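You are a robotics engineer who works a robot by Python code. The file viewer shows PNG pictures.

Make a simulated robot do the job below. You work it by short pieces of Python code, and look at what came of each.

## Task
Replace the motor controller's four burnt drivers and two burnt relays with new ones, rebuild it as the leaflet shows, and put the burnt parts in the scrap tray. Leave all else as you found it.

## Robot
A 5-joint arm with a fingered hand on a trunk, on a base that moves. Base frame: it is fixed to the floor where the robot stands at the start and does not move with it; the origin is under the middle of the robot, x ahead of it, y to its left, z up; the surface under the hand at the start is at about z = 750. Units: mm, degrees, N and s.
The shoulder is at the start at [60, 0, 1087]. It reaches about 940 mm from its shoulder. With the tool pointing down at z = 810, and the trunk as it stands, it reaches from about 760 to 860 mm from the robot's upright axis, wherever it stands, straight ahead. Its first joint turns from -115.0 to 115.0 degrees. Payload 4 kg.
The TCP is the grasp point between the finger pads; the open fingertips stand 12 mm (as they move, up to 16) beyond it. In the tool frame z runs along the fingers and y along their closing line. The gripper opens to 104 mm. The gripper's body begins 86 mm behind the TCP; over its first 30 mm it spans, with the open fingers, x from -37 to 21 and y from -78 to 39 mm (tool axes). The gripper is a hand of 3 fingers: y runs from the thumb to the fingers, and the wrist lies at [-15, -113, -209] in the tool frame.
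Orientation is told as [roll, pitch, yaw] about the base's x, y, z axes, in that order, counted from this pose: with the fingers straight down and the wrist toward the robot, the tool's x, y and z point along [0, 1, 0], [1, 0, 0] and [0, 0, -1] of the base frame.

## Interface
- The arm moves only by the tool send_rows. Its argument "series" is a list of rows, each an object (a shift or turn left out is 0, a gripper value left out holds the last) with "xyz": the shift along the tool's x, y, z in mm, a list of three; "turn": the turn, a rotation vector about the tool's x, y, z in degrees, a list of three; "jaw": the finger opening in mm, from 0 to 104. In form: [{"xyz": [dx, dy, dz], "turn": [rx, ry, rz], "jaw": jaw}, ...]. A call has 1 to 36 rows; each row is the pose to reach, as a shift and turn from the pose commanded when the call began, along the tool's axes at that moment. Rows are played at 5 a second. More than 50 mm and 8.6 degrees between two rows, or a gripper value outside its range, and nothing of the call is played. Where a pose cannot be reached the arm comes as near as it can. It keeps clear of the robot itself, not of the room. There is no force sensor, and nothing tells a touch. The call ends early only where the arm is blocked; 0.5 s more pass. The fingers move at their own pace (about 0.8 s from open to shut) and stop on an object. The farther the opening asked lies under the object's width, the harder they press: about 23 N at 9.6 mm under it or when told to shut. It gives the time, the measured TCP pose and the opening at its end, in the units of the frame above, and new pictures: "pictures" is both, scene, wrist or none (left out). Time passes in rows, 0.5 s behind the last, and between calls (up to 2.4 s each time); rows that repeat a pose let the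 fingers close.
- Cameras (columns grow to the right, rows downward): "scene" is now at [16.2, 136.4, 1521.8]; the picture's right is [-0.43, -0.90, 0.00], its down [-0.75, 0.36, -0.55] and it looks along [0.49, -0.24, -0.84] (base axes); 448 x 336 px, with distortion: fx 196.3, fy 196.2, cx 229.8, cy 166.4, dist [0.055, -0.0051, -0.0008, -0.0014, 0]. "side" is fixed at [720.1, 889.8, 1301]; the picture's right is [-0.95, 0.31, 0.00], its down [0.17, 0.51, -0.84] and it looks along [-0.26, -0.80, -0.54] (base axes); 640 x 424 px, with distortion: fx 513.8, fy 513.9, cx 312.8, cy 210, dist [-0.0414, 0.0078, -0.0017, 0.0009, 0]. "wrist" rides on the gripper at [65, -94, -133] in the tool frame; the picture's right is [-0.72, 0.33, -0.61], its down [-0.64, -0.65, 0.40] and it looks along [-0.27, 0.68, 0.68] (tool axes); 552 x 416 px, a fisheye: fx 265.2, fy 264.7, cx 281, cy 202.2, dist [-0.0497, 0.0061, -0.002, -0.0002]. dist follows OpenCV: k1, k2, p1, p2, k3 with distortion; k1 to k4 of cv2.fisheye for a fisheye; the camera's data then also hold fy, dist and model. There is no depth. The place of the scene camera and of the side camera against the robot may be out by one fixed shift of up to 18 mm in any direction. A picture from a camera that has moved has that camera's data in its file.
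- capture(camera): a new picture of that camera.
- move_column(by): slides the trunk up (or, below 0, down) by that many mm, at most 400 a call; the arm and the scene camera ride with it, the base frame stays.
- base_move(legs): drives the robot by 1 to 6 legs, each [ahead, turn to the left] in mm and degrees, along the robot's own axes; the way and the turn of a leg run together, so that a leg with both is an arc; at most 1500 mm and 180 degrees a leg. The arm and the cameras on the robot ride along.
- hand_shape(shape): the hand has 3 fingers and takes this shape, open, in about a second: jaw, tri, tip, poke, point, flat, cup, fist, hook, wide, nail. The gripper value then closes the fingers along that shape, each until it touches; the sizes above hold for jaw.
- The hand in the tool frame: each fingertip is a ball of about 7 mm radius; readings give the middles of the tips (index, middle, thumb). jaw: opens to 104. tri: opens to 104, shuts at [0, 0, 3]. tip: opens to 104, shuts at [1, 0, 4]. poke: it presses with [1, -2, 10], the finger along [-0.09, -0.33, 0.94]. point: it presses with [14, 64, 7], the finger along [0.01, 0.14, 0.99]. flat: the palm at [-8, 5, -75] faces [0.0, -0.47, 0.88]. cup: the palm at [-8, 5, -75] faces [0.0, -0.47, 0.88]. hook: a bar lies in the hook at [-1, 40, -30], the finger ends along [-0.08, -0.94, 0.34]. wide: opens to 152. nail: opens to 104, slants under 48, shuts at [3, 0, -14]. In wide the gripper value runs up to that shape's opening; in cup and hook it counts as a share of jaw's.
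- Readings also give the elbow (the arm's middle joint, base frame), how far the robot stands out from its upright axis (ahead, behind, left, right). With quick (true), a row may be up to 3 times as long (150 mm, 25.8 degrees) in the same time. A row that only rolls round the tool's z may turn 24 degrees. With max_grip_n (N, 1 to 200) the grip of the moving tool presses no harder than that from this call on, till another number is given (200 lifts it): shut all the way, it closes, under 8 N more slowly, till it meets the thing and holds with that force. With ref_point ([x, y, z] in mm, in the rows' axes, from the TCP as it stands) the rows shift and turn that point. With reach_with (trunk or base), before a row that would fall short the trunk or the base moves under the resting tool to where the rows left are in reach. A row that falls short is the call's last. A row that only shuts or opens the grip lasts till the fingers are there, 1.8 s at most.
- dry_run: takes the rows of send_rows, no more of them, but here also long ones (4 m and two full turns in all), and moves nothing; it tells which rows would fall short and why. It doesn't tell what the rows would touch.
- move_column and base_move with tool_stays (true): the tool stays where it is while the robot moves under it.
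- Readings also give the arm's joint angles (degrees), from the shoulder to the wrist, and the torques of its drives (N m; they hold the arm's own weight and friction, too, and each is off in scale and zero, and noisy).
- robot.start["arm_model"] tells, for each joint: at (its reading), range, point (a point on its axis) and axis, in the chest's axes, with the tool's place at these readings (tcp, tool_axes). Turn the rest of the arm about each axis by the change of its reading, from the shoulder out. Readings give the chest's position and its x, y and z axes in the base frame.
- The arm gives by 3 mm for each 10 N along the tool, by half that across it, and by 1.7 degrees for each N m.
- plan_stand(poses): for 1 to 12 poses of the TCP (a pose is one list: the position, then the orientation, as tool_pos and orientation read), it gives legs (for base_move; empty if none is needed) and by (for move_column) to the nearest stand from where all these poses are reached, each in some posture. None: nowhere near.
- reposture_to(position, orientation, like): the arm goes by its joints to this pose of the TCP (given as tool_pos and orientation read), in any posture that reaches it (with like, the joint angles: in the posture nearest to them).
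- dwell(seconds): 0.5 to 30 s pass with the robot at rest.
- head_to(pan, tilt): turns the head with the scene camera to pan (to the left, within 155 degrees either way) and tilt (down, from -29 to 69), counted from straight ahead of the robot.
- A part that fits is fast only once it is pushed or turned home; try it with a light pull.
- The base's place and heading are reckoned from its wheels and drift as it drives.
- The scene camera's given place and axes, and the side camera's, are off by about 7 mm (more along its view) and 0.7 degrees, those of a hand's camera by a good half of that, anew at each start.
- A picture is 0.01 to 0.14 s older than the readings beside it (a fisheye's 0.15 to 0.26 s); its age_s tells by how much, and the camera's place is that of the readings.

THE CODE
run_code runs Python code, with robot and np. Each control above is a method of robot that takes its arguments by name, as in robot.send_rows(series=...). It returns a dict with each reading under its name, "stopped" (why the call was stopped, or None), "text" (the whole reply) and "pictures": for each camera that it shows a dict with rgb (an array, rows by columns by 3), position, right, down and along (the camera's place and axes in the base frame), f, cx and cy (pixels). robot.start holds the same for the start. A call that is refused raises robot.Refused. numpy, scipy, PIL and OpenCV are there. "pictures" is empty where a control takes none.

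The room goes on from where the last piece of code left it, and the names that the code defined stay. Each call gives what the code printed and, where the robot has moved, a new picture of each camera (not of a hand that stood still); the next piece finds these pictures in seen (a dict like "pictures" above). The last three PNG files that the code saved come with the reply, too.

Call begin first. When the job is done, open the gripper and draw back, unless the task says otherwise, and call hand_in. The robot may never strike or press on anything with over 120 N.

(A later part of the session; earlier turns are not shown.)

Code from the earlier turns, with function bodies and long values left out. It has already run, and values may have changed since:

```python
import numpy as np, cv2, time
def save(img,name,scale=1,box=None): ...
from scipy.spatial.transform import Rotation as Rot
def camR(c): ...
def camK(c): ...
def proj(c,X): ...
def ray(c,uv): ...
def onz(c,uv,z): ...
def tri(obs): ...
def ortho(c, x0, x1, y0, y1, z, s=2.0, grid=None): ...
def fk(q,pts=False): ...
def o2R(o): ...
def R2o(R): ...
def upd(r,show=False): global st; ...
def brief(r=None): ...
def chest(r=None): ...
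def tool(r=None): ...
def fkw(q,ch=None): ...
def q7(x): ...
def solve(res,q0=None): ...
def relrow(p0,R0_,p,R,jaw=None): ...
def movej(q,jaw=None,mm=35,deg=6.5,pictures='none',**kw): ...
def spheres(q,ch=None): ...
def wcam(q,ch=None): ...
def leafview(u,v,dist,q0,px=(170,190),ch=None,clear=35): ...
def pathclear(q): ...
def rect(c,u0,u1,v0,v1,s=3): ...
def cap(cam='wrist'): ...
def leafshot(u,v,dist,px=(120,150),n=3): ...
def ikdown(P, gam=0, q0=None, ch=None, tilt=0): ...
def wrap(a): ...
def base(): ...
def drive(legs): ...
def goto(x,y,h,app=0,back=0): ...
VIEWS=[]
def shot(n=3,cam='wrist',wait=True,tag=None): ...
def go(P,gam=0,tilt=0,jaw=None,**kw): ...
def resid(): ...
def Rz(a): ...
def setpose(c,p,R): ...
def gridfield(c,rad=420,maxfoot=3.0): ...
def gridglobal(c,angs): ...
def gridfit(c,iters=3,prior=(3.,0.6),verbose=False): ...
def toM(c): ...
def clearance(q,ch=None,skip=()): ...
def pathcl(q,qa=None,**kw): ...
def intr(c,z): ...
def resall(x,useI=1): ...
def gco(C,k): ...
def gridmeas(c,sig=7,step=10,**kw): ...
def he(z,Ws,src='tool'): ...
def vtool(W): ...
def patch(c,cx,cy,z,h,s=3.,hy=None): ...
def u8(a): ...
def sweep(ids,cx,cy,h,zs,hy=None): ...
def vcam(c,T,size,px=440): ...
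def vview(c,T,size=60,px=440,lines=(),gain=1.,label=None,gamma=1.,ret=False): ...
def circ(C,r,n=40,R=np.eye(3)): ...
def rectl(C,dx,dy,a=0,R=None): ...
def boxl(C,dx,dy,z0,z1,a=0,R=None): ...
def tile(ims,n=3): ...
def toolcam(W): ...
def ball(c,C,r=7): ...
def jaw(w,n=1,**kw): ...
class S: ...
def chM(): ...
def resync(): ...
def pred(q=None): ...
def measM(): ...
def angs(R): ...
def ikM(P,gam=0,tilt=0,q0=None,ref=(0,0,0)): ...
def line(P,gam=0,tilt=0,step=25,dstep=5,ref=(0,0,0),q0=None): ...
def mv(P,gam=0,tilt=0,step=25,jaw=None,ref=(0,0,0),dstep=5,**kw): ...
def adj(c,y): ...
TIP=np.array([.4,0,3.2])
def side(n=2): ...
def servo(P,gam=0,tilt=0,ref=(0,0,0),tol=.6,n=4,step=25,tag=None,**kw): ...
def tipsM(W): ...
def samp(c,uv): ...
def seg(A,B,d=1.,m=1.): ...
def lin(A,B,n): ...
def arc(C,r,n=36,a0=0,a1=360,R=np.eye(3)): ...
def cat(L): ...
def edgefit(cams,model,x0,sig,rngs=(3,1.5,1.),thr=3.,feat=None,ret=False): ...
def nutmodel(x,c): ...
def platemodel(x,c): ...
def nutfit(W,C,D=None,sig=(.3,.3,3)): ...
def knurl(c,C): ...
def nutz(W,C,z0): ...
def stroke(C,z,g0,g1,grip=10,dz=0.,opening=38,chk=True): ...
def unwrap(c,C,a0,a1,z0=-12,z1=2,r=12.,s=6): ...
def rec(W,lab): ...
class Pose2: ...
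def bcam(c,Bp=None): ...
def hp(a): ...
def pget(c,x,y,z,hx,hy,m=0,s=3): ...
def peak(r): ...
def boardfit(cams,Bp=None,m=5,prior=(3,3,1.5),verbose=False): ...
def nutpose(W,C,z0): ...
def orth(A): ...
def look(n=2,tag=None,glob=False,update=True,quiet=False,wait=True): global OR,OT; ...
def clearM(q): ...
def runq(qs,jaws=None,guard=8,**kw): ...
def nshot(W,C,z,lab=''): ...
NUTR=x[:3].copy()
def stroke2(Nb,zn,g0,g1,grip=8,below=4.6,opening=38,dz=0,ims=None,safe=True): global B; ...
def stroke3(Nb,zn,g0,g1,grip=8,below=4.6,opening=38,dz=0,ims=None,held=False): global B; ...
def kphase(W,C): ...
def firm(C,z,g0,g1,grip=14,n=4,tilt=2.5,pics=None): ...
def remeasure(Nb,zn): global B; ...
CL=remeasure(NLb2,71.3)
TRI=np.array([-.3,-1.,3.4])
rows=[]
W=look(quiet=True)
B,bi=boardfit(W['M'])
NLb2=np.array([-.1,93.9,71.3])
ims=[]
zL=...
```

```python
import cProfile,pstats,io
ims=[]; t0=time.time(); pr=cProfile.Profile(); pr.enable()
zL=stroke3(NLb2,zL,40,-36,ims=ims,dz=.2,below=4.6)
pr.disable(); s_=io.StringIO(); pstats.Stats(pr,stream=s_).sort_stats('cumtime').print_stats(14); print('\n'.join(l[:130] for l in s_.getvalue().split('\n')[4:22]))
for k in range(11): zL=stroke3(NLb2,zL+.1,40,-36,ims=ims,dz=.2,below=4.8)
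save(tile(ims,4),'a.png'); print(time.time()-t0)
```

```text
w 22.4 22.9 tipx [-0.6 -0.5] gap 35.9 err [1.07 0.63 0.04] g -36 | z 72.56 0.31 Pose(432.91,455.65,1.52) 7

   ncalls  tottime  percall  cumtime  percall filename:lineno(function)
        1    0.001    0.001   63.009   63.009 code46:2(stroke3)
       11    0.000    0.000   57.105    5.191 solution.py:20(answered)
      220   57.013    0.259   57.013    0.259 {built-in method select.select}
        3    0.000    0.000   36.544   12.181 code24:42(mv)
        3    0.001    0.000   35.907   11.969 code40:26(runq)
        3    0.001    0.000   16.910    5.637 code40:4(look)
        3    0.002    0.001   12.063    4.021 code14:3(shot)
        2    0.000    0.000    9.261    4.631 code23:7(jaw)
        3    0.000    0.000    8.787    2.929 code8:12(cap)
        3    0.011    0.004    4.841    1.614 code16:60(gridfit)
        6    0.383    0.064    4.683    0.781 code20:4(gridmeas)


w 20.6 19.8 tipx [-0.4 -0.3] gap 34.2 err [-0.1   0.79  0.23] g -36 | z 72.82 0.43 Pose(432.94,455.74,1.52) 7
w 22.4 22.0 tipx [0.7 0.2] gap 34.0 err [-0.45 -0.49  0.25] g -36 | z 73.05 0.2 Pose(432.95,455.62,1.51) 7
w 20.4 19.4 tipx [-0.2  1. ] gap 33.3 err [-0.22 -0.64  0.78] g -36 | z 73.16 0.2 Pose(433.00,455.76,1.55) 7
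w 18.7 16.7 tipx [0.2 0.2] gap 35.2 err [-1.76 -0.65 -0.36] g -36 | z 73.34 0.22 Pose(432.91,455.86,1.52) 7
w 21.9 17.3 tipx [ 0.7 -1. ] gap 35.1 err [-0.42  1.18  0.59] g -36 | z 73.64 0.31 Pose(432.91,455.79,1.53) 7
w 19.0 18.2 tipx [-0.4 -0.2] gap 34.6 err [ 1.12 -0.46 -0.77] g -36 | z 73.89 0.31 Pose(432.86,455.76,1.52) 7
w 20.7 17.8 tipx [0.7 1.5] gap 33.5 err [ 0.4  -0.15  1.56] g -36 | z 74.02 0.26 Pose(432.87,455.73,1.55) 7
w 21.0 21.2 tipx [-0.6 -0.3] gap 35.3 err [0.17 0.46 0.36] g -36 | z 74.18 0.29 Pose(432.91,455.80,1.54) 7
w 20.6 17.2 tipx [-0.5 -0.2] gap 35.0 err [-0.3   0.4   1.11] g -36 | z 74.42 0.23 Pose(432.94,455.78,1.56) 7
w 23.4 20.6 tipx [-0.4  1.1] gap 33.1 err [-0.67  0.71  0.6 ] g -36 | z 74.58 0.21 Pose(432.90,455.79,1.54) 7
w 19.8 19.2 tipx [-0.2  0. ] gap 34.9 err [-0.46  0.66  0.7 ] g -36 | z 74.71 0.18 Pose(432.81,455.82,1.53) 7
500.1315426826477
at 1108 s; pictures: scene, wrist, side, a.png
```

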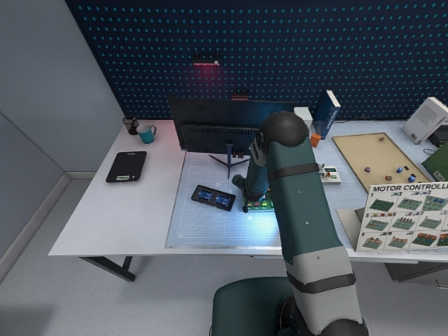

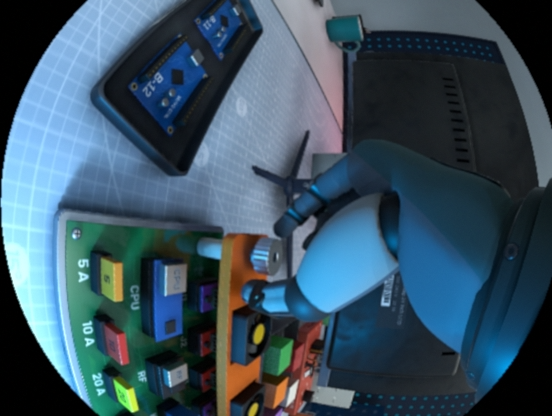

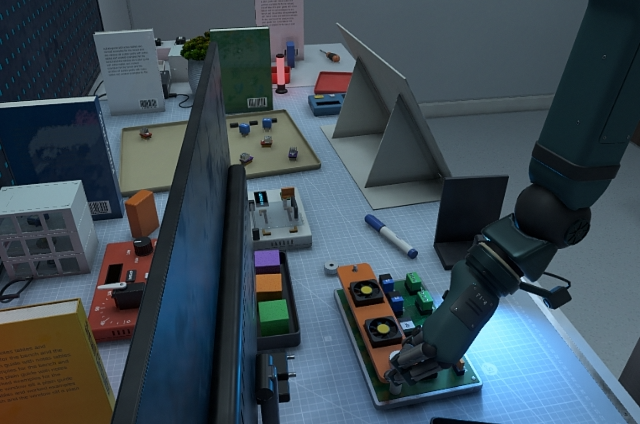

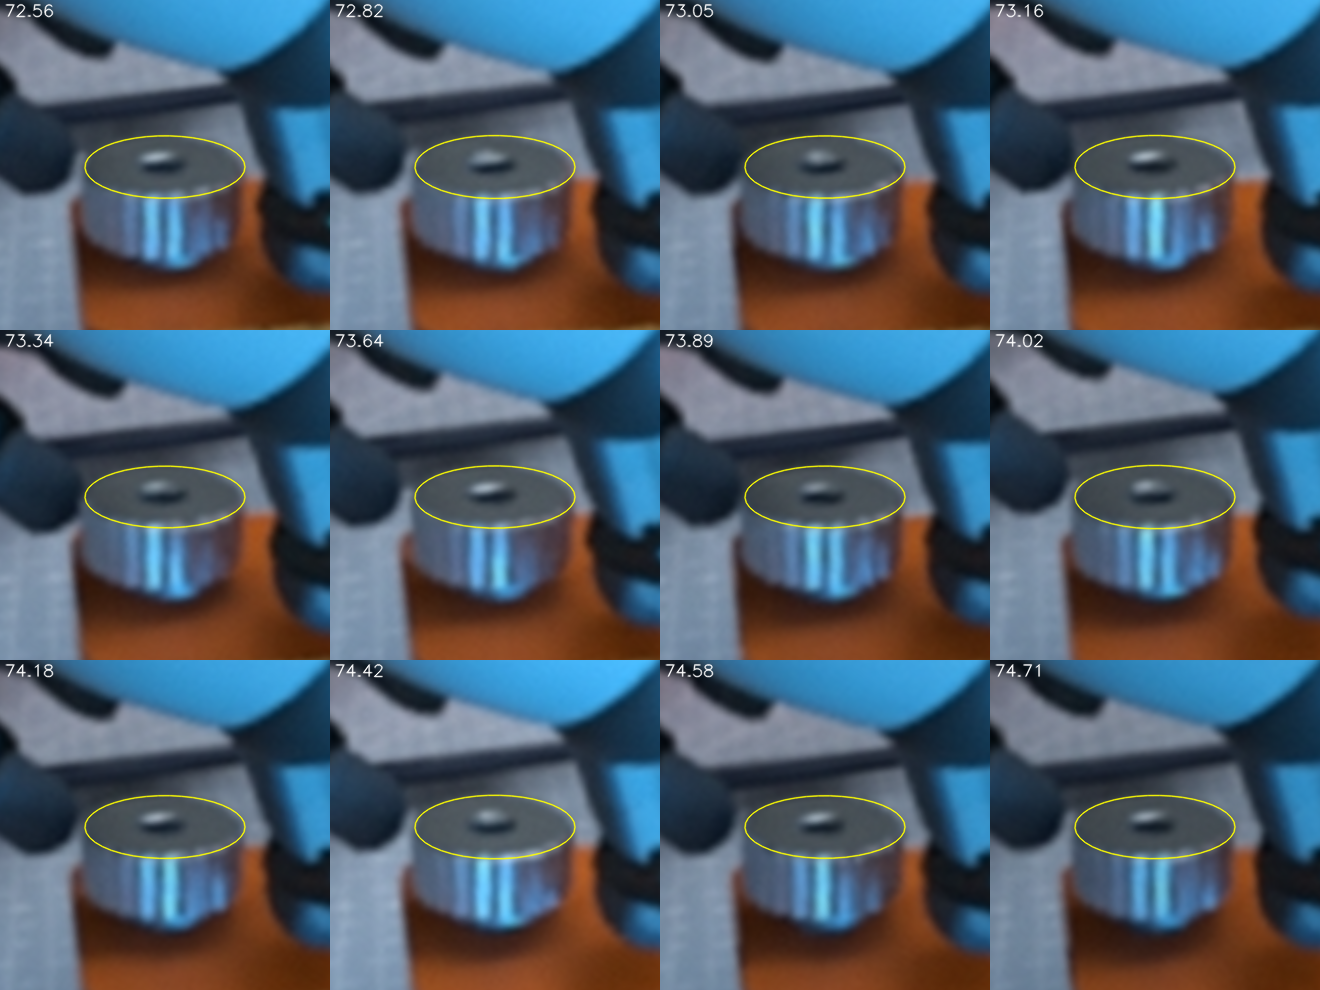

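```python
ims=[]
for k in range(3): zL=stroke3(NLb2,zL+.1,40,-36,dz=.2,below=4.8)
for k in range(6):
    C=B(NLb2); z=zL-4.6
    mv([*C[:2],z+.3],40,ref=TIP,dstep=7)
    for i in range(3):
        if i: mv([*C[:2],z],40,ref=TIP)
        W=look(quiet=True,n=1); e=W['p']+W['R']@TIP-[*C[:2],z]
        if np.abs(e).max()<.9: break
    jaw(0,max_grip_n=7); mv([*C[:2],z+.3],-36,ref=TIP,dstep=5.5)
    Wh=look(update=False,quiet=True); xh,ih=nutpose(Wh,C,zL); ims.append(nshot(Wh,C,zL,'held')); print('held',xh,ih['med'],st['gripper_width'])
    if np.hypot(xh[3]-1.4,xh[4]-1)>4.5 or ih['med']>.4: print('HOLD'); break
    jaw(38); W=look(update=False,quiet=True,n=1); zL,m=nutz(W,C,zL); print(zL,m); ims.append(nshot(W,C,zL,zL))
save(tile(ims,4),'a.png')
```

```text
w 22.5 21.9 tipx [ 0.4 -0.4] gap 34.0 err [0.21 0.75 0.14] g -36 | z 75.06 0.34 Pose(432.87,455.80,1.54) 7
w 19.0 17.9 tipx [ 0.  -0.7] gap 34.4 err [ 0.22 -0.79  1.28] g -36 | z 75.06 0.19 Pose(432.84,455.73,1.53) 7
w 22.7 21.4 tipx [-0.1 -1. ] gap 34.3 err [0.31 0.03 1.19] g -36 | z 75.36 0.35 Pose(432.86,455.81,1.55) 7
held [424.9  549.82  77.96   2.77   1.67] 0.12 18.1
75.78 0.27
held [425.87 550.54  78.17  -2.68  -1.83] 0.15 17.9
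HOLD
at 1175 s; pictures: scene, wrist, side, a.png
```

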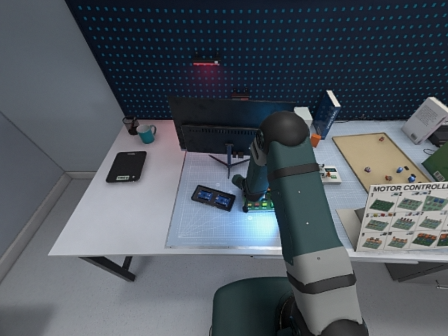

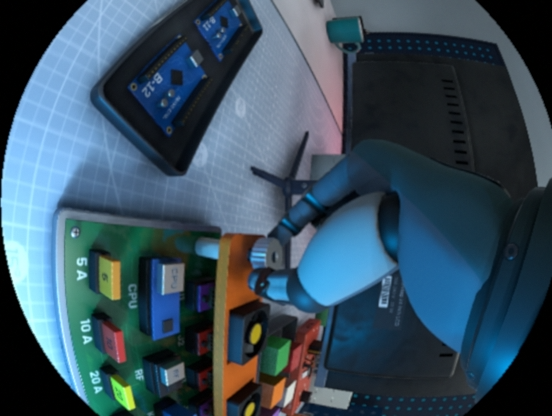

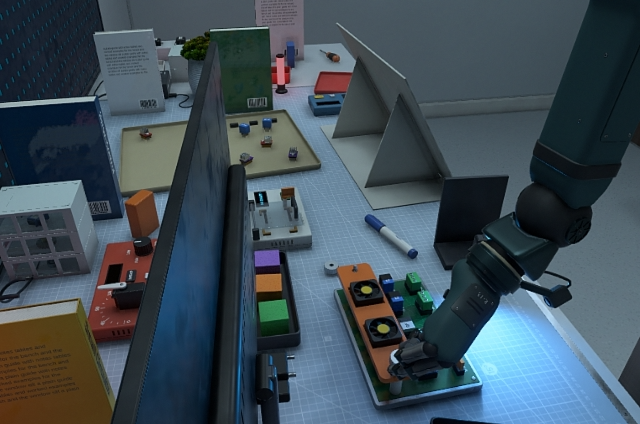

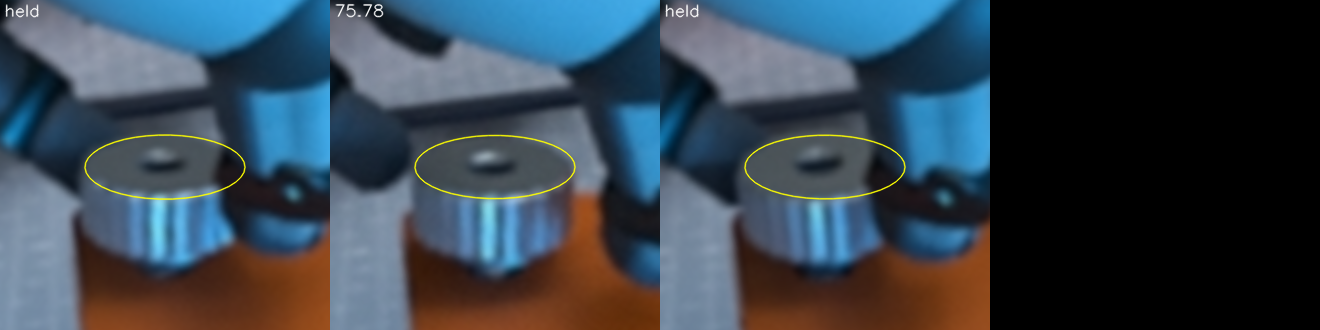

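```python
C=B(NLb2)
mv([*C[:2],71.1],-30,ref=TIP,dstep=3); jaw(38,max_grip_n=5)
mv([*C[:2],72.5],0,ref=TIP); W=servo(np.array([*C[:2],72.0]),0,ref=TIP,tol=.6); ims=[nshot(W,C,75.7,'open')]
jaw(0,max_grip_n=5); mv([*C[:2],77],0,ref=TIP,step=1.5); W1=look(update=False); ims.append(nshot(W1,C,80.7,'up5')); print(nutpose(W1,C,80.7))
ims.append(vview(side(),[*C[:2],75],50,330,lines=[circ([*C[:2],80.7],12.1)]))
save(tile(ims,3),'a.png')
```

```text
#295 servo [430.23 549.67  72.  ] e [0.26 0.01 0.44] ang [ 8.05 -0.14  0.18] it 1 w 40.4 n 1057 0.98
#296 tool [430.07 549.58  80.7 ] ang [ 8.06 -0.12  0.19] err [-0.22  0.31  0.5 ] w 21.2 | n 1074 0.091 0.99 [-1.5   0.12 -0.14 -0.04 -0.11  0.04]
(array([429.95, 549.52,  79.96,   1.76,   1.61]), {'n': 66, 'of': 72, 'med': 0.2, 'sd': array([0.44, 0.21, 0.62, 0.88, 1.1 ])})
at 1185 s; pictures: scene, wrist, side, a.png
```

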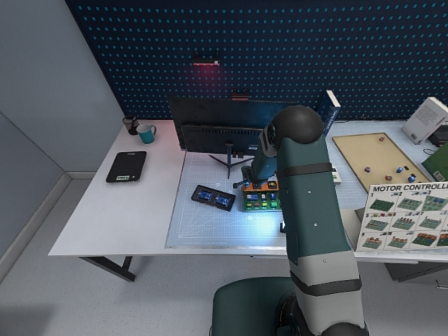

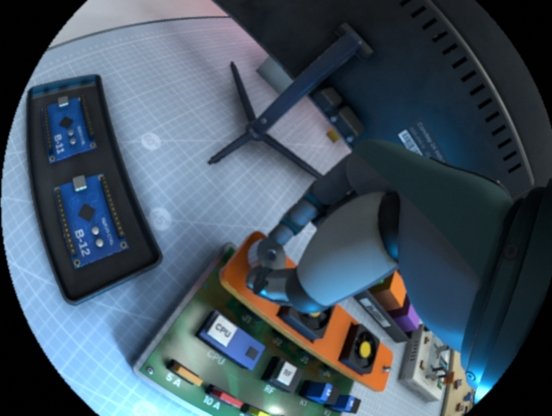

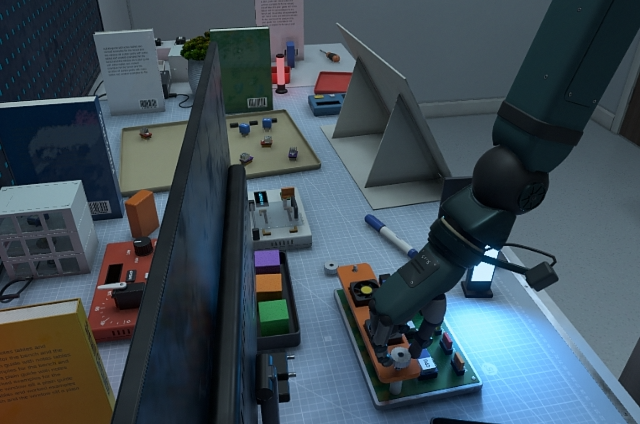

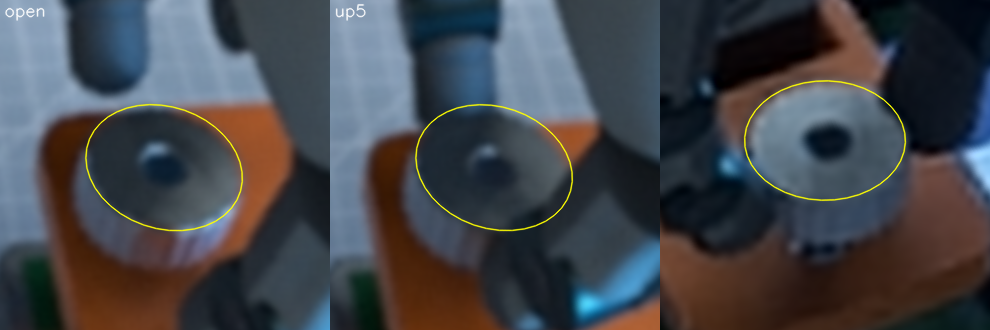

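```python
mv([*C[:2],100],0,ref=TIP,step=8); mv([265,530,100],0,ref=TIP,step=18); mv([265,530,25],0,ref=TIP,step=15)
W=servo(np.array([265,530,15.]),0,ref=TIP,tol=.7,step=5)
mv([265,530,9.6],0,ref=TIP,step=2); W1=look(update=False)
jaw(36,max_grip_n=5); W2=look(update=False)
mv([265,530,45],0,ref=TIP,step=10); W3=look()
x,info=edgefit([W2['M'],W3['M'],side()],nutmodel,[265,530,13.2,12.1,3.3],[3,3,2,.01,.01]); print(x,info); NUTL=x[:3].copy()
ims=[nshot(w,NUTL,NUTL[2]) for w in (W1,W3)]
mv([265,530,120],0,ref=TIP); PV=[]
for P_,g in [((420,400,125),0),((470,470,110),0),((470,330,110),15),((440,400,95),-30)]:
    mv(P_,g,ref=TIP); PV.append(look(quiet=True))
B,bi=boardfit([w['M'] for w in PV]); print(B,bi)
def platemodel(x,c):
    C=x[:3]; R=Rz(x[3]); a,b=x[4]/2,x[5]/2; f=lambda u,v,w=0:C+R@[u,v,w]
    return cat([lin(f(a,-b+8),f(a,b-8),60),lin(f(a-8,b),f(-a+8,b),15),lin(f(a-8,-b),f(-a+8,-b),15),lin(f(-a,-b+8),f(-a,b-8),60),lin(f(-a,-b+8,-x[6]),f(-a,b-8,-x[6]),60)])
x,info=edgefit([w['M'] for w in PV]+[side()],platemodel,[*B([-.2,.2,58.3]),B.a,52,214,5],[2,2,1,1,3,3,2],rngs=(2,1.5,1)); print(x,info); PL=x.copy()
L=boxl(x[:3],x[4],x[5],0,-x[6],x[3])
save(tile([vview(w['M'],x[:3],240,660,lines=L,gamma=.8) for w in PV],2),'a.png'); save(tile(ims,2),'b.png')
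```

```text
#300 servo [265. 530.  15.] e [-0.11 -0.66  0.44] ang [ 8.4  -0.04 -0.05] it 4 w 22.6 n 907 0.96
#301 tool [264.2  530.32  13.63] ang [8.47 0.06 0.02] err [-0.86  0.71  0.83] w 22.6 | n 871 0.119 0.93 [-0.73 -0.02  0.03  0.02 -0.12  0.01]
#302 tool [264.18 530.31  13.45] ang [ 8.47  0.07 -0.04] err [-0.88  0.71  0.65] w 37.2 | n 840 0.126 0.95 [-0.61 -0.04 -0.03  0.02 -0.07  0.01]
#303 tool [264.   529.12  49.38] ang [ 8.4  -0.03  0.  ] err [-1.06 -0.49  1.18] w 37.2 | n 1114 0.115 0.95 [-0.93  0.2   0.27  0.04 -0.11 -0.01]
[263.28 530.53  13.95  11.56   3.3 ] {'n': 160, 'of': 192, 'med': 0.2, 'sd': array([0.07, 0.07, 0.1 , 0.04, 0.01])}
Pose(432.90,456.20,1.69) {'n': 37, 'med': 0.12}
[433.1  455.87  57.71   1.79  52.11 215.34   7.22] {'n': 736, 'of': 1050, 'med': 0.13, 'sd': array([0.02, 0.04, 0.05, 0.02, 0.04, 0.08, 0.08])}
at 1210 s; pictures: scene, wrist, side, a.png, b.png
```

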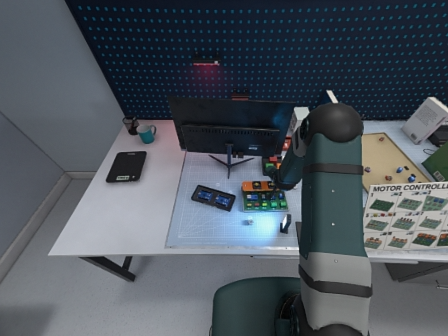

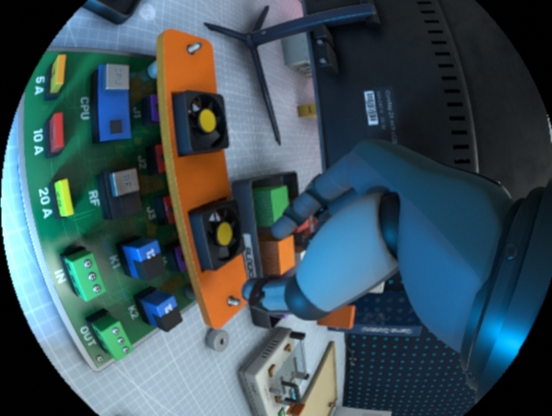

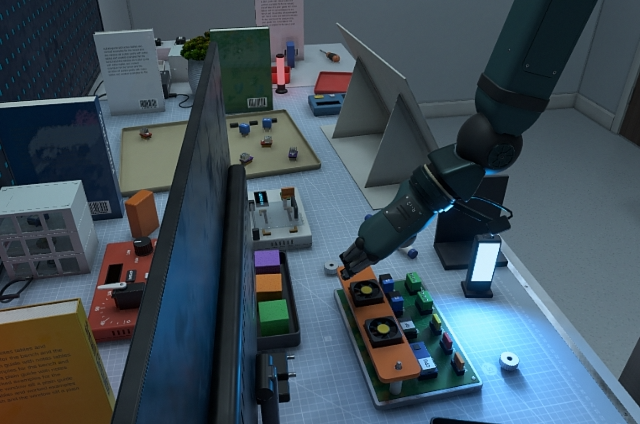

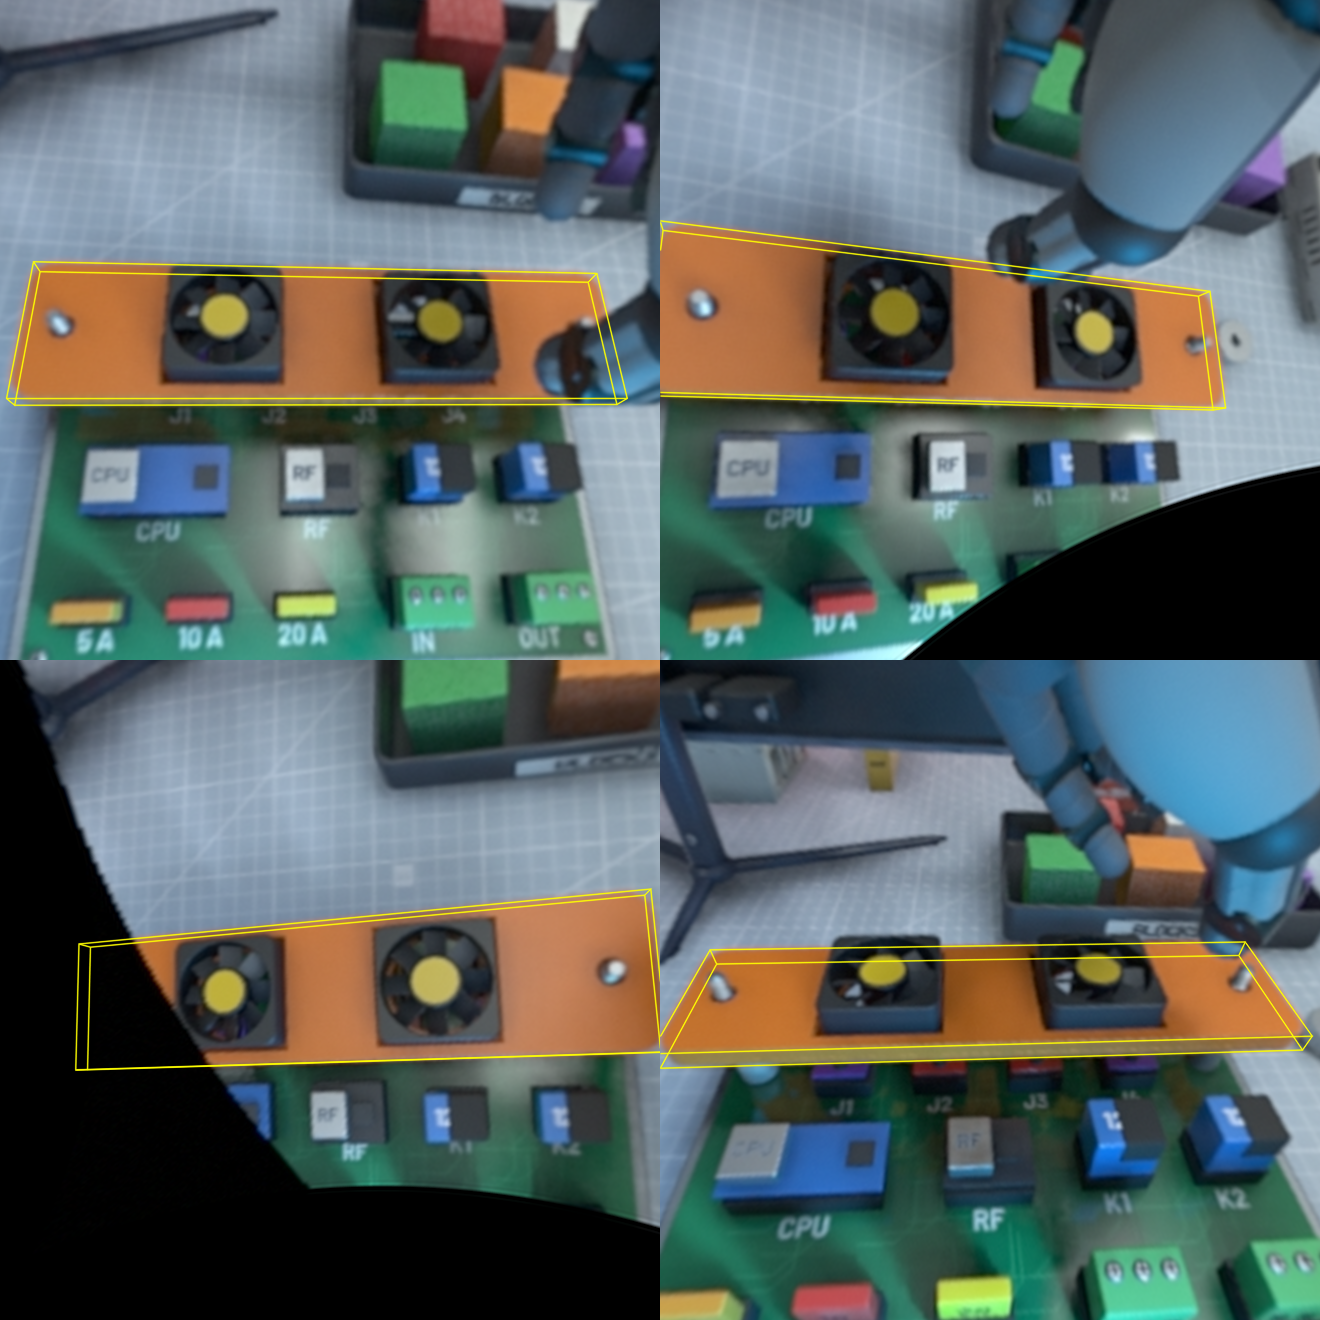

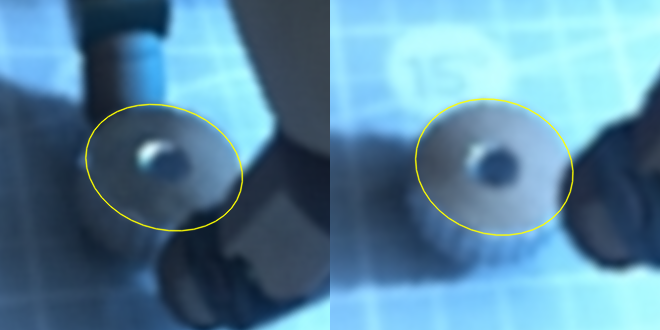

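```python
from scipy.optimize import brentq
def yawat(P,g,ref): return angs(pred(ikM(P,g,0,ref=ref))[1])[0]
def gamfor(P,yaw,ref): return brentq(lambda g:yawat(P,g,ref)-yaw,-30,30)
TRI=np.array([-.3,0,3.5])
gP=gamfor([*PL[:2],54],PL[3],TRI); print('gamma',gP)
Pp=np.array([238,604,17.])
for i in range(4):
    psi=yawat(Pp,gP,TRI); d=np.array([-np.sin(np.radians(psi)),np.cos(np.radians(psi)),0]); Pp[:2]=(NUTL+78*d)[:2]
S2_=Pp+78*d; print(psi,Pp,S2_)
def picknut(N,z=10.):
    mv([*N[:2],70],0,ref=TIP,jaw=38); mv([*N[:2],28],0,ref=TIP,step=14); W=look(quiet=True)
    x,info=edgefit([W['M']],nutmodel,[*N[:2],13.5,12.1,3.3],[2,2,.01,.01,.01],rngs=(2.5,1.5,1)); print('nut at',x[:3],info['med'])
    W=servo(np.array([*x[:2],z]),0,ref=TIP,tol=.6,step=5); jaw(0,max_grip_n=5); print(st['gripper_width'],st['fingertips'])
    mv([*x[:2],30],0,ref=TIP,step=5); W2=look(quiet=True); return W,W2
mv([440,360,110],0,ref=TIP); mv([*NUTR[:2],110],0,ref=TIP)
W,W2=picknut(NUTR); ims=[nshot(W,NUTR,13.5),nshot(W2,NUTR,33.5)]
save(tile(ims,2),'a.png')
```

```text
gamma -2.742280285224632
24.351187925646528 [231.12 601.59  17.  ] [198.95 672.66  17.  ]
nut at [456.39 290.21  13.5 ] 0.29
#311 servo [456.39 290.21  10.  ] e [0.37 0.27 0.49] ang [-18.17  -0.05  -0.14] it 3 w 39.1 n 539 0.98
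21.8 [[0.7, 15.2, 3.9], [-7.7, -4.0, -48.8], [-0.5, -20.3, 2.6]]
at 1224 s; pictures: scene, wrist, side, a.png
```

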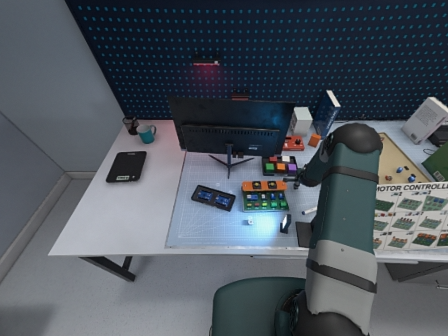

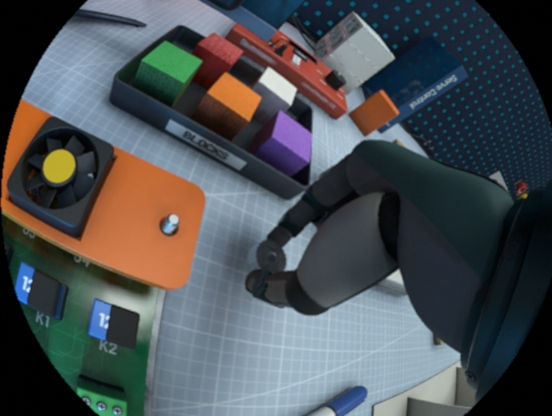

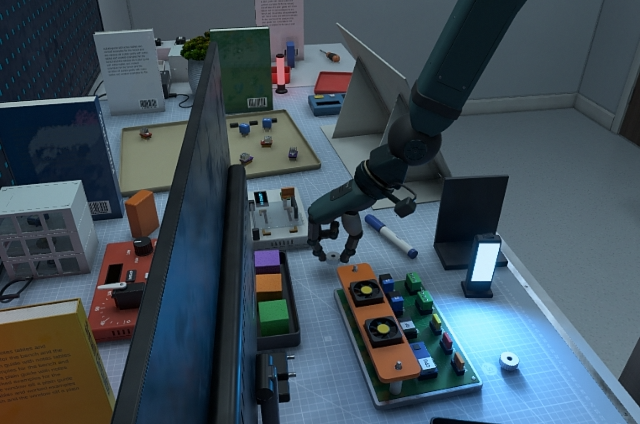

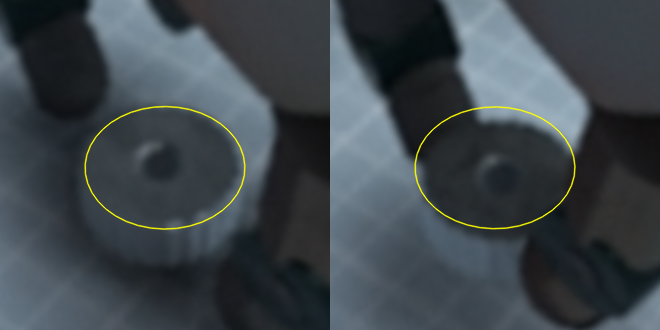

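```python
x,info=edgefit([W2['M']],nutmodel,[454.5,290.5,W2['p'][2]-.2,12.1,3.3],[2,2,.01,.01,.01],rngs=(2.5,1.5,1)); h=W2['R'].T@(x[:3]-W2['p']); print('in hand',h,info)
h=np.array([h[0],h[1],3.2])
mv([456,290,125],0,ref=h,step=15); mv([330,560,125],0,ref=h,step=22); mv([*S2_[:2],125],0,ref=h,step=22); mv([*S2_[:2],28],0,ref=h,step=15)
W=servo(np.array([*S2_[:2],15.5]),0,ref=h,tol=.7,step=5)
mv([*S2_[:2],9.8],0,ref=h,step=2); W1=look(update=False)
jaw(36,max_grip_n=5); W2=look(update=False)
mv([*S2_[:2],45],0,ref=h,step=10); W3=look(); mv([*S2_[:2],110],0,ref=h); mv([240,570,110],0,ref=h); W4=look()
x,info=edgefit([W2['M'],W3['M'],W4['M']],nutmodel,[*S2_[:2],13.5,12.1,3.3],[3,3,2,.01,.01]); print(x,info); NUTR=x[:3].copy()
save(tile([nshot(w,NUTR,NUTR[2]) for w in (W1,W3,W4)]),'a.png')
```

```text
in hand [-0.06 -2.01  0.21] {'n': 46, 'of': 64, 'med': 0.37, 'sd': array([0.13, 0.15, 0.01, 0.01, 0.01])}
#314 servo [198.95 672.66  15.5 ] e [-0.54 -0.31  0.01] ang [32.96 -0.19 -0.16] it 2 w 20.2 n 389 0.98
#315 tool [201.26 674.07  13.01] ang [32.95 -0.18 -0.16] err [0.64 0.28 0.01] w 20.2 | n 390 0.102 0.99 [-0.75  0.25  0.09  0.03 -0.04  0.07]
#316 tool [201.37 674.21  12.46] ang [32.94 -0.18 -0.14] err [ 0.75  0.42 -0.54] w 36.0 | n 380 0.097 0.98 [-0.72 -0.2   0.03 -0.01  0.03 -0.04]
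#317 tool [201.73 674.92  48.58] ang [32.98 -0.15 -0.16] err [1.11 1.13 0.38] w 36.2 | n 424 0.108 0.99 [-0.89 -0.08  0.27  0.06 -0.03  0.  ]
Traceback (most recent call last):
  File "code59", line 8, in <module>
    mv([*S2_[:2],45],0,ref=h,step=10); W3=look(); mv([*S2_[:2],110],0,ref=h); mv([240,570,110],0,ref=h); W4=look()
                                                                              ~~^^^^^^^^^^^^^^^^^^^^^^^
  File "code24", line 43, in mv
    qs=line(P,gam,tilt,step,dstep,ref); return runq(qs,None if jaw is None else [jaw]*len(qs),**kw)
  File "code24", line 38, in line
    t=i/n; qq=ikM(p+(P-p)*t,a[1]+(gam-a[1])*t,a[2]+(tilt-a[2])*t,qq,ref); qs.append(qq)
              ~~~^^^^^^^^^^^^^^^^^^^^^^^^^^^^^^^^^^^^^^^^^^^^^^^^^^^^^^^
  File "code24", line 20, in ikM
    assert np.abs(f).max()<.3,('unreachable',P,q,f)
           ^^^^^^^^^^^^^^^^^^
AssertionError: ('unreachable', array([231.79, 590.53, 110.  ]), array([-18.73,  36.27,   0.  , 146.5 ,   0.  , -39.5 ,   0.57]), array([ 0.58,  0.23, -0.26, -0.34, -0.03]))
at 1241 s; pictures: scene, wrist, side
```

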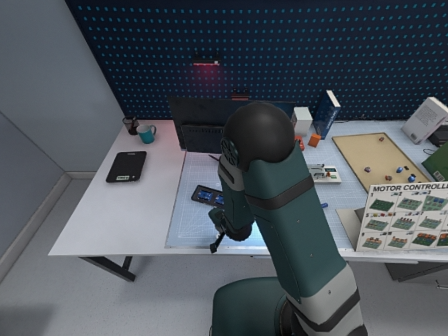

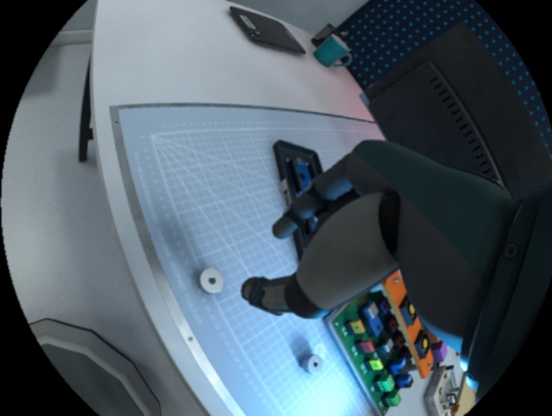

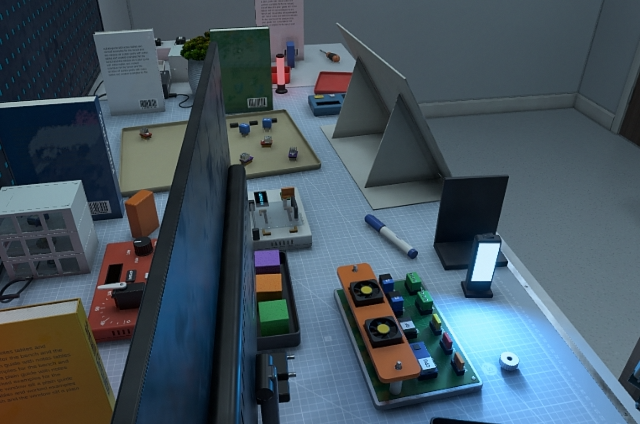

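```python
W4=look(quiet=True)
x,info=edgefit([W2['M'],W3['M'],W4['M']],nutmodel,[*S2_[:2],13.5,12.1,3.3],[3,3,2,.01,.01]); print(x,info); NUTR=x[:3].copy()
mv([330,600,120],0,ref=TRI); upd(robot.hand_shape(shape='tri')); jaw(72)
mv([*PL[:2],110],gP,ref=TRI); look(); mv([*PL[:2],75],gP,ref=TRI,step=10); look()
ref=TRI+[0,-1,0]
W=servo(np.array([*PL[:2],54.]),gP,ref=ref,step=5,tol=.6); print(st['fingertips'])
jaw(0,max_grip_n=7); jaw(0,max_grip_n=12); W1=look(update=False); print(st['fingertips'],np.array(tipsM(W1))-PL[:3]); D=side()
L=boxl(PL[:3],PL[4],PL[5],0,-PL[6],PL[3])
save(tile([vview(w['M'],PL[:3],130,440,lines=L,gamma=.8) for w in (W,W1)]+[vview(D,PL[:3],130,440,lines=L,gamma=.7)],3),'a.png')
```

```text
[199.45 673.01  13.33  12.1    3.13] {'n': 171, 'of': 192, 'med': 0.2, 'sd': array([0.18, 0.04, 0.26, 0.01, 0.05])}
#319 tool [435.03 457.87 113.91] ang [ 2.32 -2.84  0.1 ] err [1.95 1.54 0.43] w 73.4 | n 1536 0.103 0.98 [-1.13  0.06  0.29  0.   -0.11  0.03]
#320 tool [432.75 457.12  79.74] ang [ 2.29 -2.88  0.11] err [-0.33  0.79  1.26] w 73.4 | n 1430 0.105 0.99 [-1.45  0.24  0.07  0.02 -0.01  0.03]
#322 servo [433.1  455.87  54.  ] e [-0.32  0.41  0.51] ang [ 1.96 -2.68  0.13] it 2 w 73.4 n 1291 0.98
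[[9.2, 43.3, 4.2], [-9.1, 42.8, 4.3], [0.3, -44.0, 2.9]]
#323 tool [434.18 456.7   57.83] ang [ 1.97 -2.68  0.14] err [ 0.44 -0.08 -0.16] w 45.0 | n 1297 0.108 0.98 [-1.6   0.45 -0.15  0.04 -0.04  0.04]
[[9.4, 28.0, 4.7], [-9.0, 28.6, 4.3], [-0.1, -33.4, 3.2]] [[ 28.77  10.96  -4.95]
 [ 29.99  -7.37  -3.69]
 [-32.28  -0.56  -3.16]]
at 1256 s; pictures: scene, wrist, side, a.png
```

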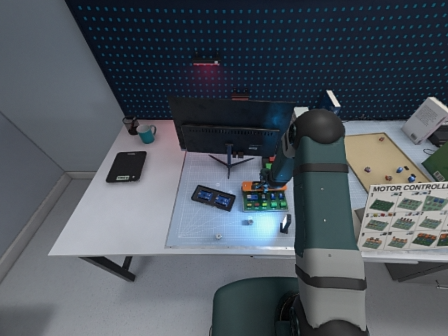

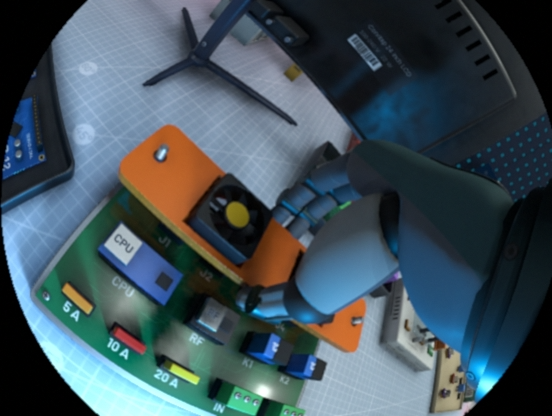

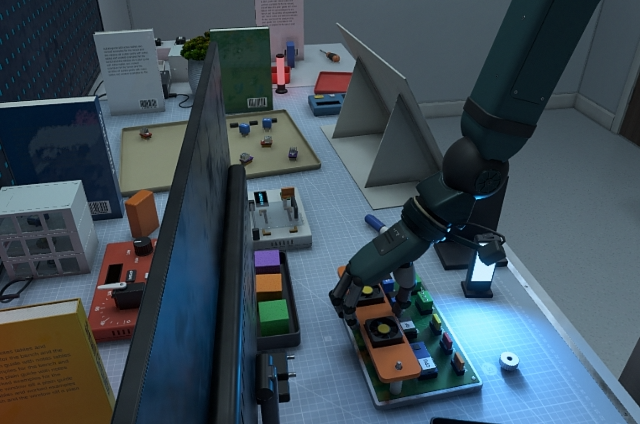

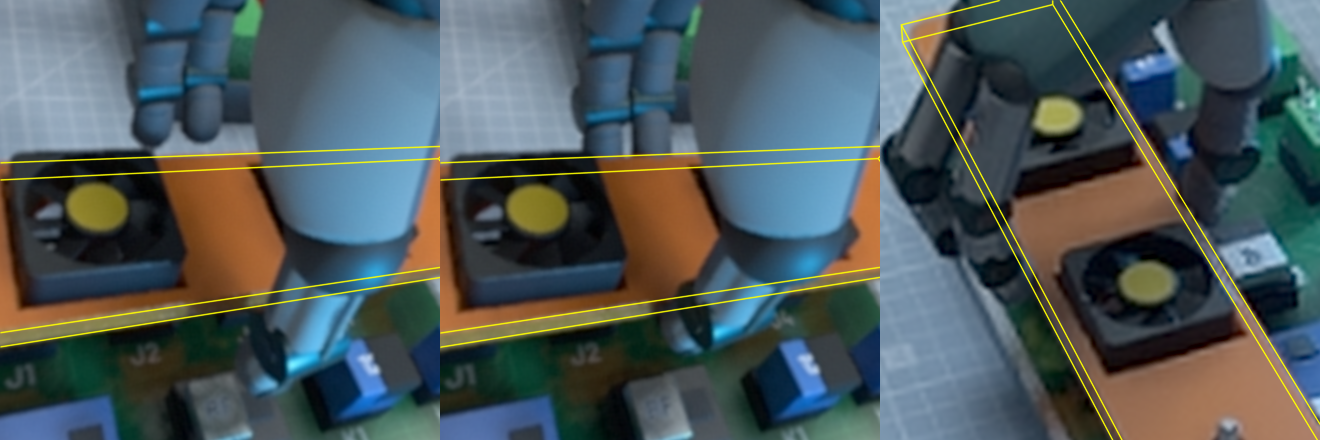

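```python
def rot3(x): return Rot.from_euler('xyz',x,degrees=True).as_matrix()
def hubmodel(x,c): return arc(x[:3],x[3],24)
HUB=[]
for sy in (1,-1):
    x,info=edgefit([w['M'] for w in PV],hubmodel,[*(PL[:3]+Rz(PL[3])@[0,35.5*sy,9.2]),8],[2,2,2,2],rngs=(3,2,1)); print(x,info['med'],Rz(PL[3]).T@(x[:3]-PL[:3])); HUB.append(np.r_[Rz(PL[3]).T@(x[:3]-PL[:3]),x[3]])
def plate6(x,c):
    C=x[:3]; R=rot3(x[3:6]); a,b=PL[4]/2,PL[5]/2; f=lambda u,v,w=0:C+R@[u,v,w]; t=PL[6]
    L=[]
    for s in (1,-1):
        L+=[lin(f(a,s*60),f(a,s*(b-8)),20),lin(f(a-8,s*b),f(-a+8,s*b),15),lin(f(-a,s*20),f(-a,s*(b-8)),30),lin(f(-a,s*20,-t),f(-a,s*(b-8),-t),30)]
    for h in HUB: L.append(arc(f(*h[:3]),h[3],24,R=R))
    return cat(L)
def platelines(x):
    R=rot3(x[3:6]); return boxl(x[:3],PL[4],PL[5],0,-PL[6],R=R)+[circ(x[:3]+R@h[:3],h[3],R=R) for h in HUB]+[circ(x[:3]+R@[0,s*93.7,0],3,R=R) for s in (1,-1)]
def platefit(cams,x0,rngs=(2.5,1.5,1)): return edgefit(cams,plate6,x0,[2,2,2,2,2,2],rngs=rngs)
xp,info=platefit([W1['M'],D],[*PL[:3],0,0,PL[3]]); print(xp,info)
ims=[]
for dz in (3,7,16):
    mv([*PL[:2],54+dz],gP,ref=ref,step=1.2); W=look(update=False); D=side(); x0=xp.copy(); x0[2]=57.7+dz-.5
    xp,info=platefit([W['M'],D],x0); print(xp,info['med'],boardfit(W['M'])[0],st['gripper_width'])
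    ims=[vview(W['M'],xp[:3],240,660,lines=platelines(xp),gamma=.8),vview(D,xp[:3],240,660,lines=platelines(xp),gamma=.7)]
    if abs(xp[2]-x0[2])>2 or np.abs(xp[3:5]).max()>2.5: print('check'); break
save(tile(ims,2),'a.png')
```

```text
[432.56 493.22  67.52   7.79] 0.09 [ 0.63 37.35  9.8 ]
[433.92 417.5   67.42   7.85] 0.1 [ -0.37 -38.38   9.71]
[432.54 455.87  57.53  -0.07   0.03   1.62] {'n': 323, 'of': 476, 'med': 0.12, 'sd': array([0.03, 0.04, 0.05, 0.04, 0.12, 0.03])}
#324 tool [434.37 456.23  58.45] ang [ 1.96 -2.73  0.12] err [ 0.3  -0.14 -2.03] w 44.9 | n 1295 0.108 0.98 [-0.97 -0.04  0.03 -0.   -0.13  0.02]
[432.71 455.68  57.8    0.01   0.02   1.63] 0.12 Pose(432.98,456.17,1.76) 44.9
check
at 1257 s; pictures: scene, wrist, side, a.png
```

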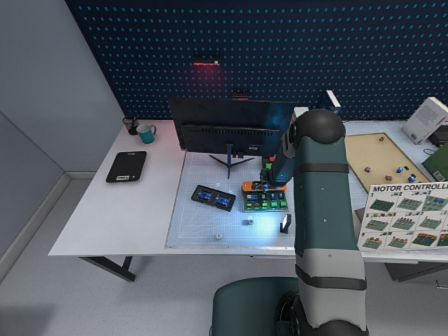

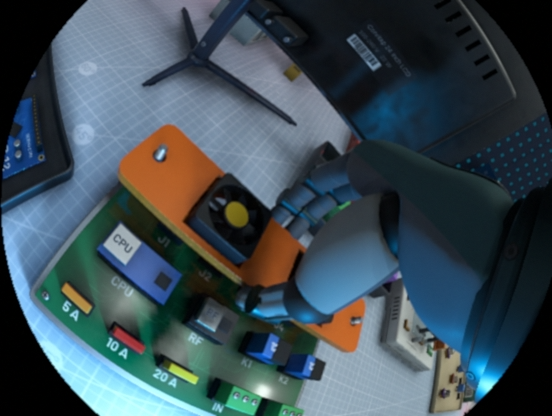

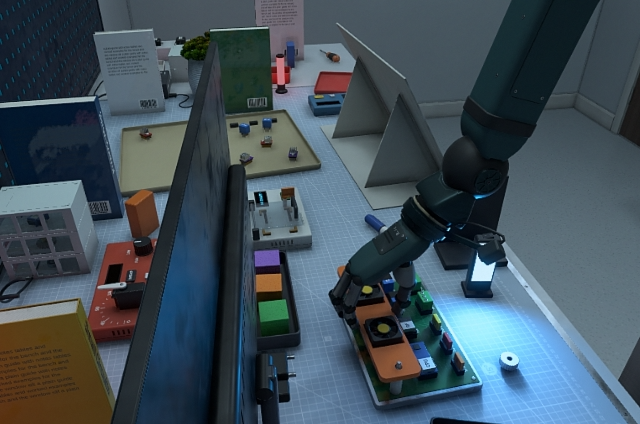

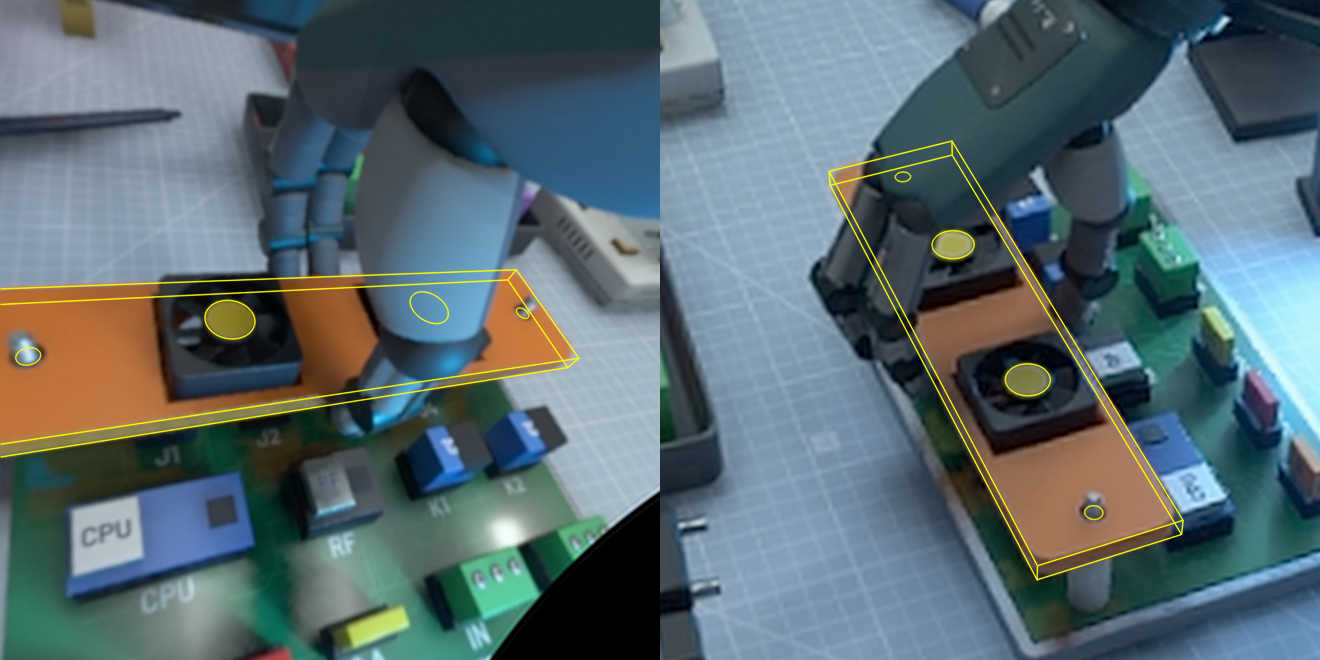

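```python
for dx,dz in ((1.,3),(1.,5),(1.,7)):
    mv([PL[0]+dx,PL[1],54+dz],gP,ref=ref,step=1.); W=look(update=False); D=side(); x0=xp.copy(); x0[2]=W['p'][2]-.5
    xp,info=platefit([W['M'],D],x0); print(xp,info['med'],boardfit(W['M']),st['gripper_width'],st['joint torques'])
    ims=[vview(W['M'],xp[:3],240,660,lines=platelines(xp),gamma=.8),vview(D,xp[:3],240,660,lines=platelines(xp),gamma=.7)]
    if W['err'][2]<-3.2 or np.abs(xp[3:5]).max()>2.5: print('check'); break
save(tile(ims,2),'a.png')
```

```text
#325 tool [435.41 456.76  59.05] ang [ 1.93 -2.65  0.13] err [ 0.33  0.39 -1.43] w 44.9 | n 1290 0.11 0.98 [-1.02 -0.18  0.11  0.01 -0.12 -0.01]
[433.7  455.98  58.55   0.16   0.09   1.64] 0.16 (Pose(433.00,456.19,1.76), {'n': 11, 'med': 0.09}) 44.9 [0.28, -16.18, -0.14, -5.13, -0.07, -0.82, 0.12]
#326 tool [434.91 456.71  60.86] ang [ 1.94 -2.68  0.13] err [-0.16  0.33 -1.62] w 44.9 | n 1289 0.101 0.98 [-1.42  0.49  0.09 -0.01 -0.02  0.08]
[433.21 455.87  60.37   0.1    0.14   1.88] 0.18 (Pose(432.99,456.19,1.75), {'n': 11, 'med': 0.08}) 44.9 [0.4, -16.14, -0.3, -5.07, -0.06, -0.77, 0.12]
#327 tool [434.97 456.58  63.9 ] ang [ 1.93 -2.67  0.13] err [-0.11  0.21 -0.58] w 44.9 | n 1290 0.109 0.98 [-1.54  0.31 -0.12 -0.01 -0.03  0.09]
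[433.31 455.73  63.35   0.71   0.07   1.85] 0.18 (Pose(432.98,456.15,1.74), {'n': 12, 'med': 0.13}) 44.9 [0.33, -16.01, -0.1, -5.13, -0.1, -0.78, 0.1]
at 1260 s; pictures: scene, wrist, side, a.png
```

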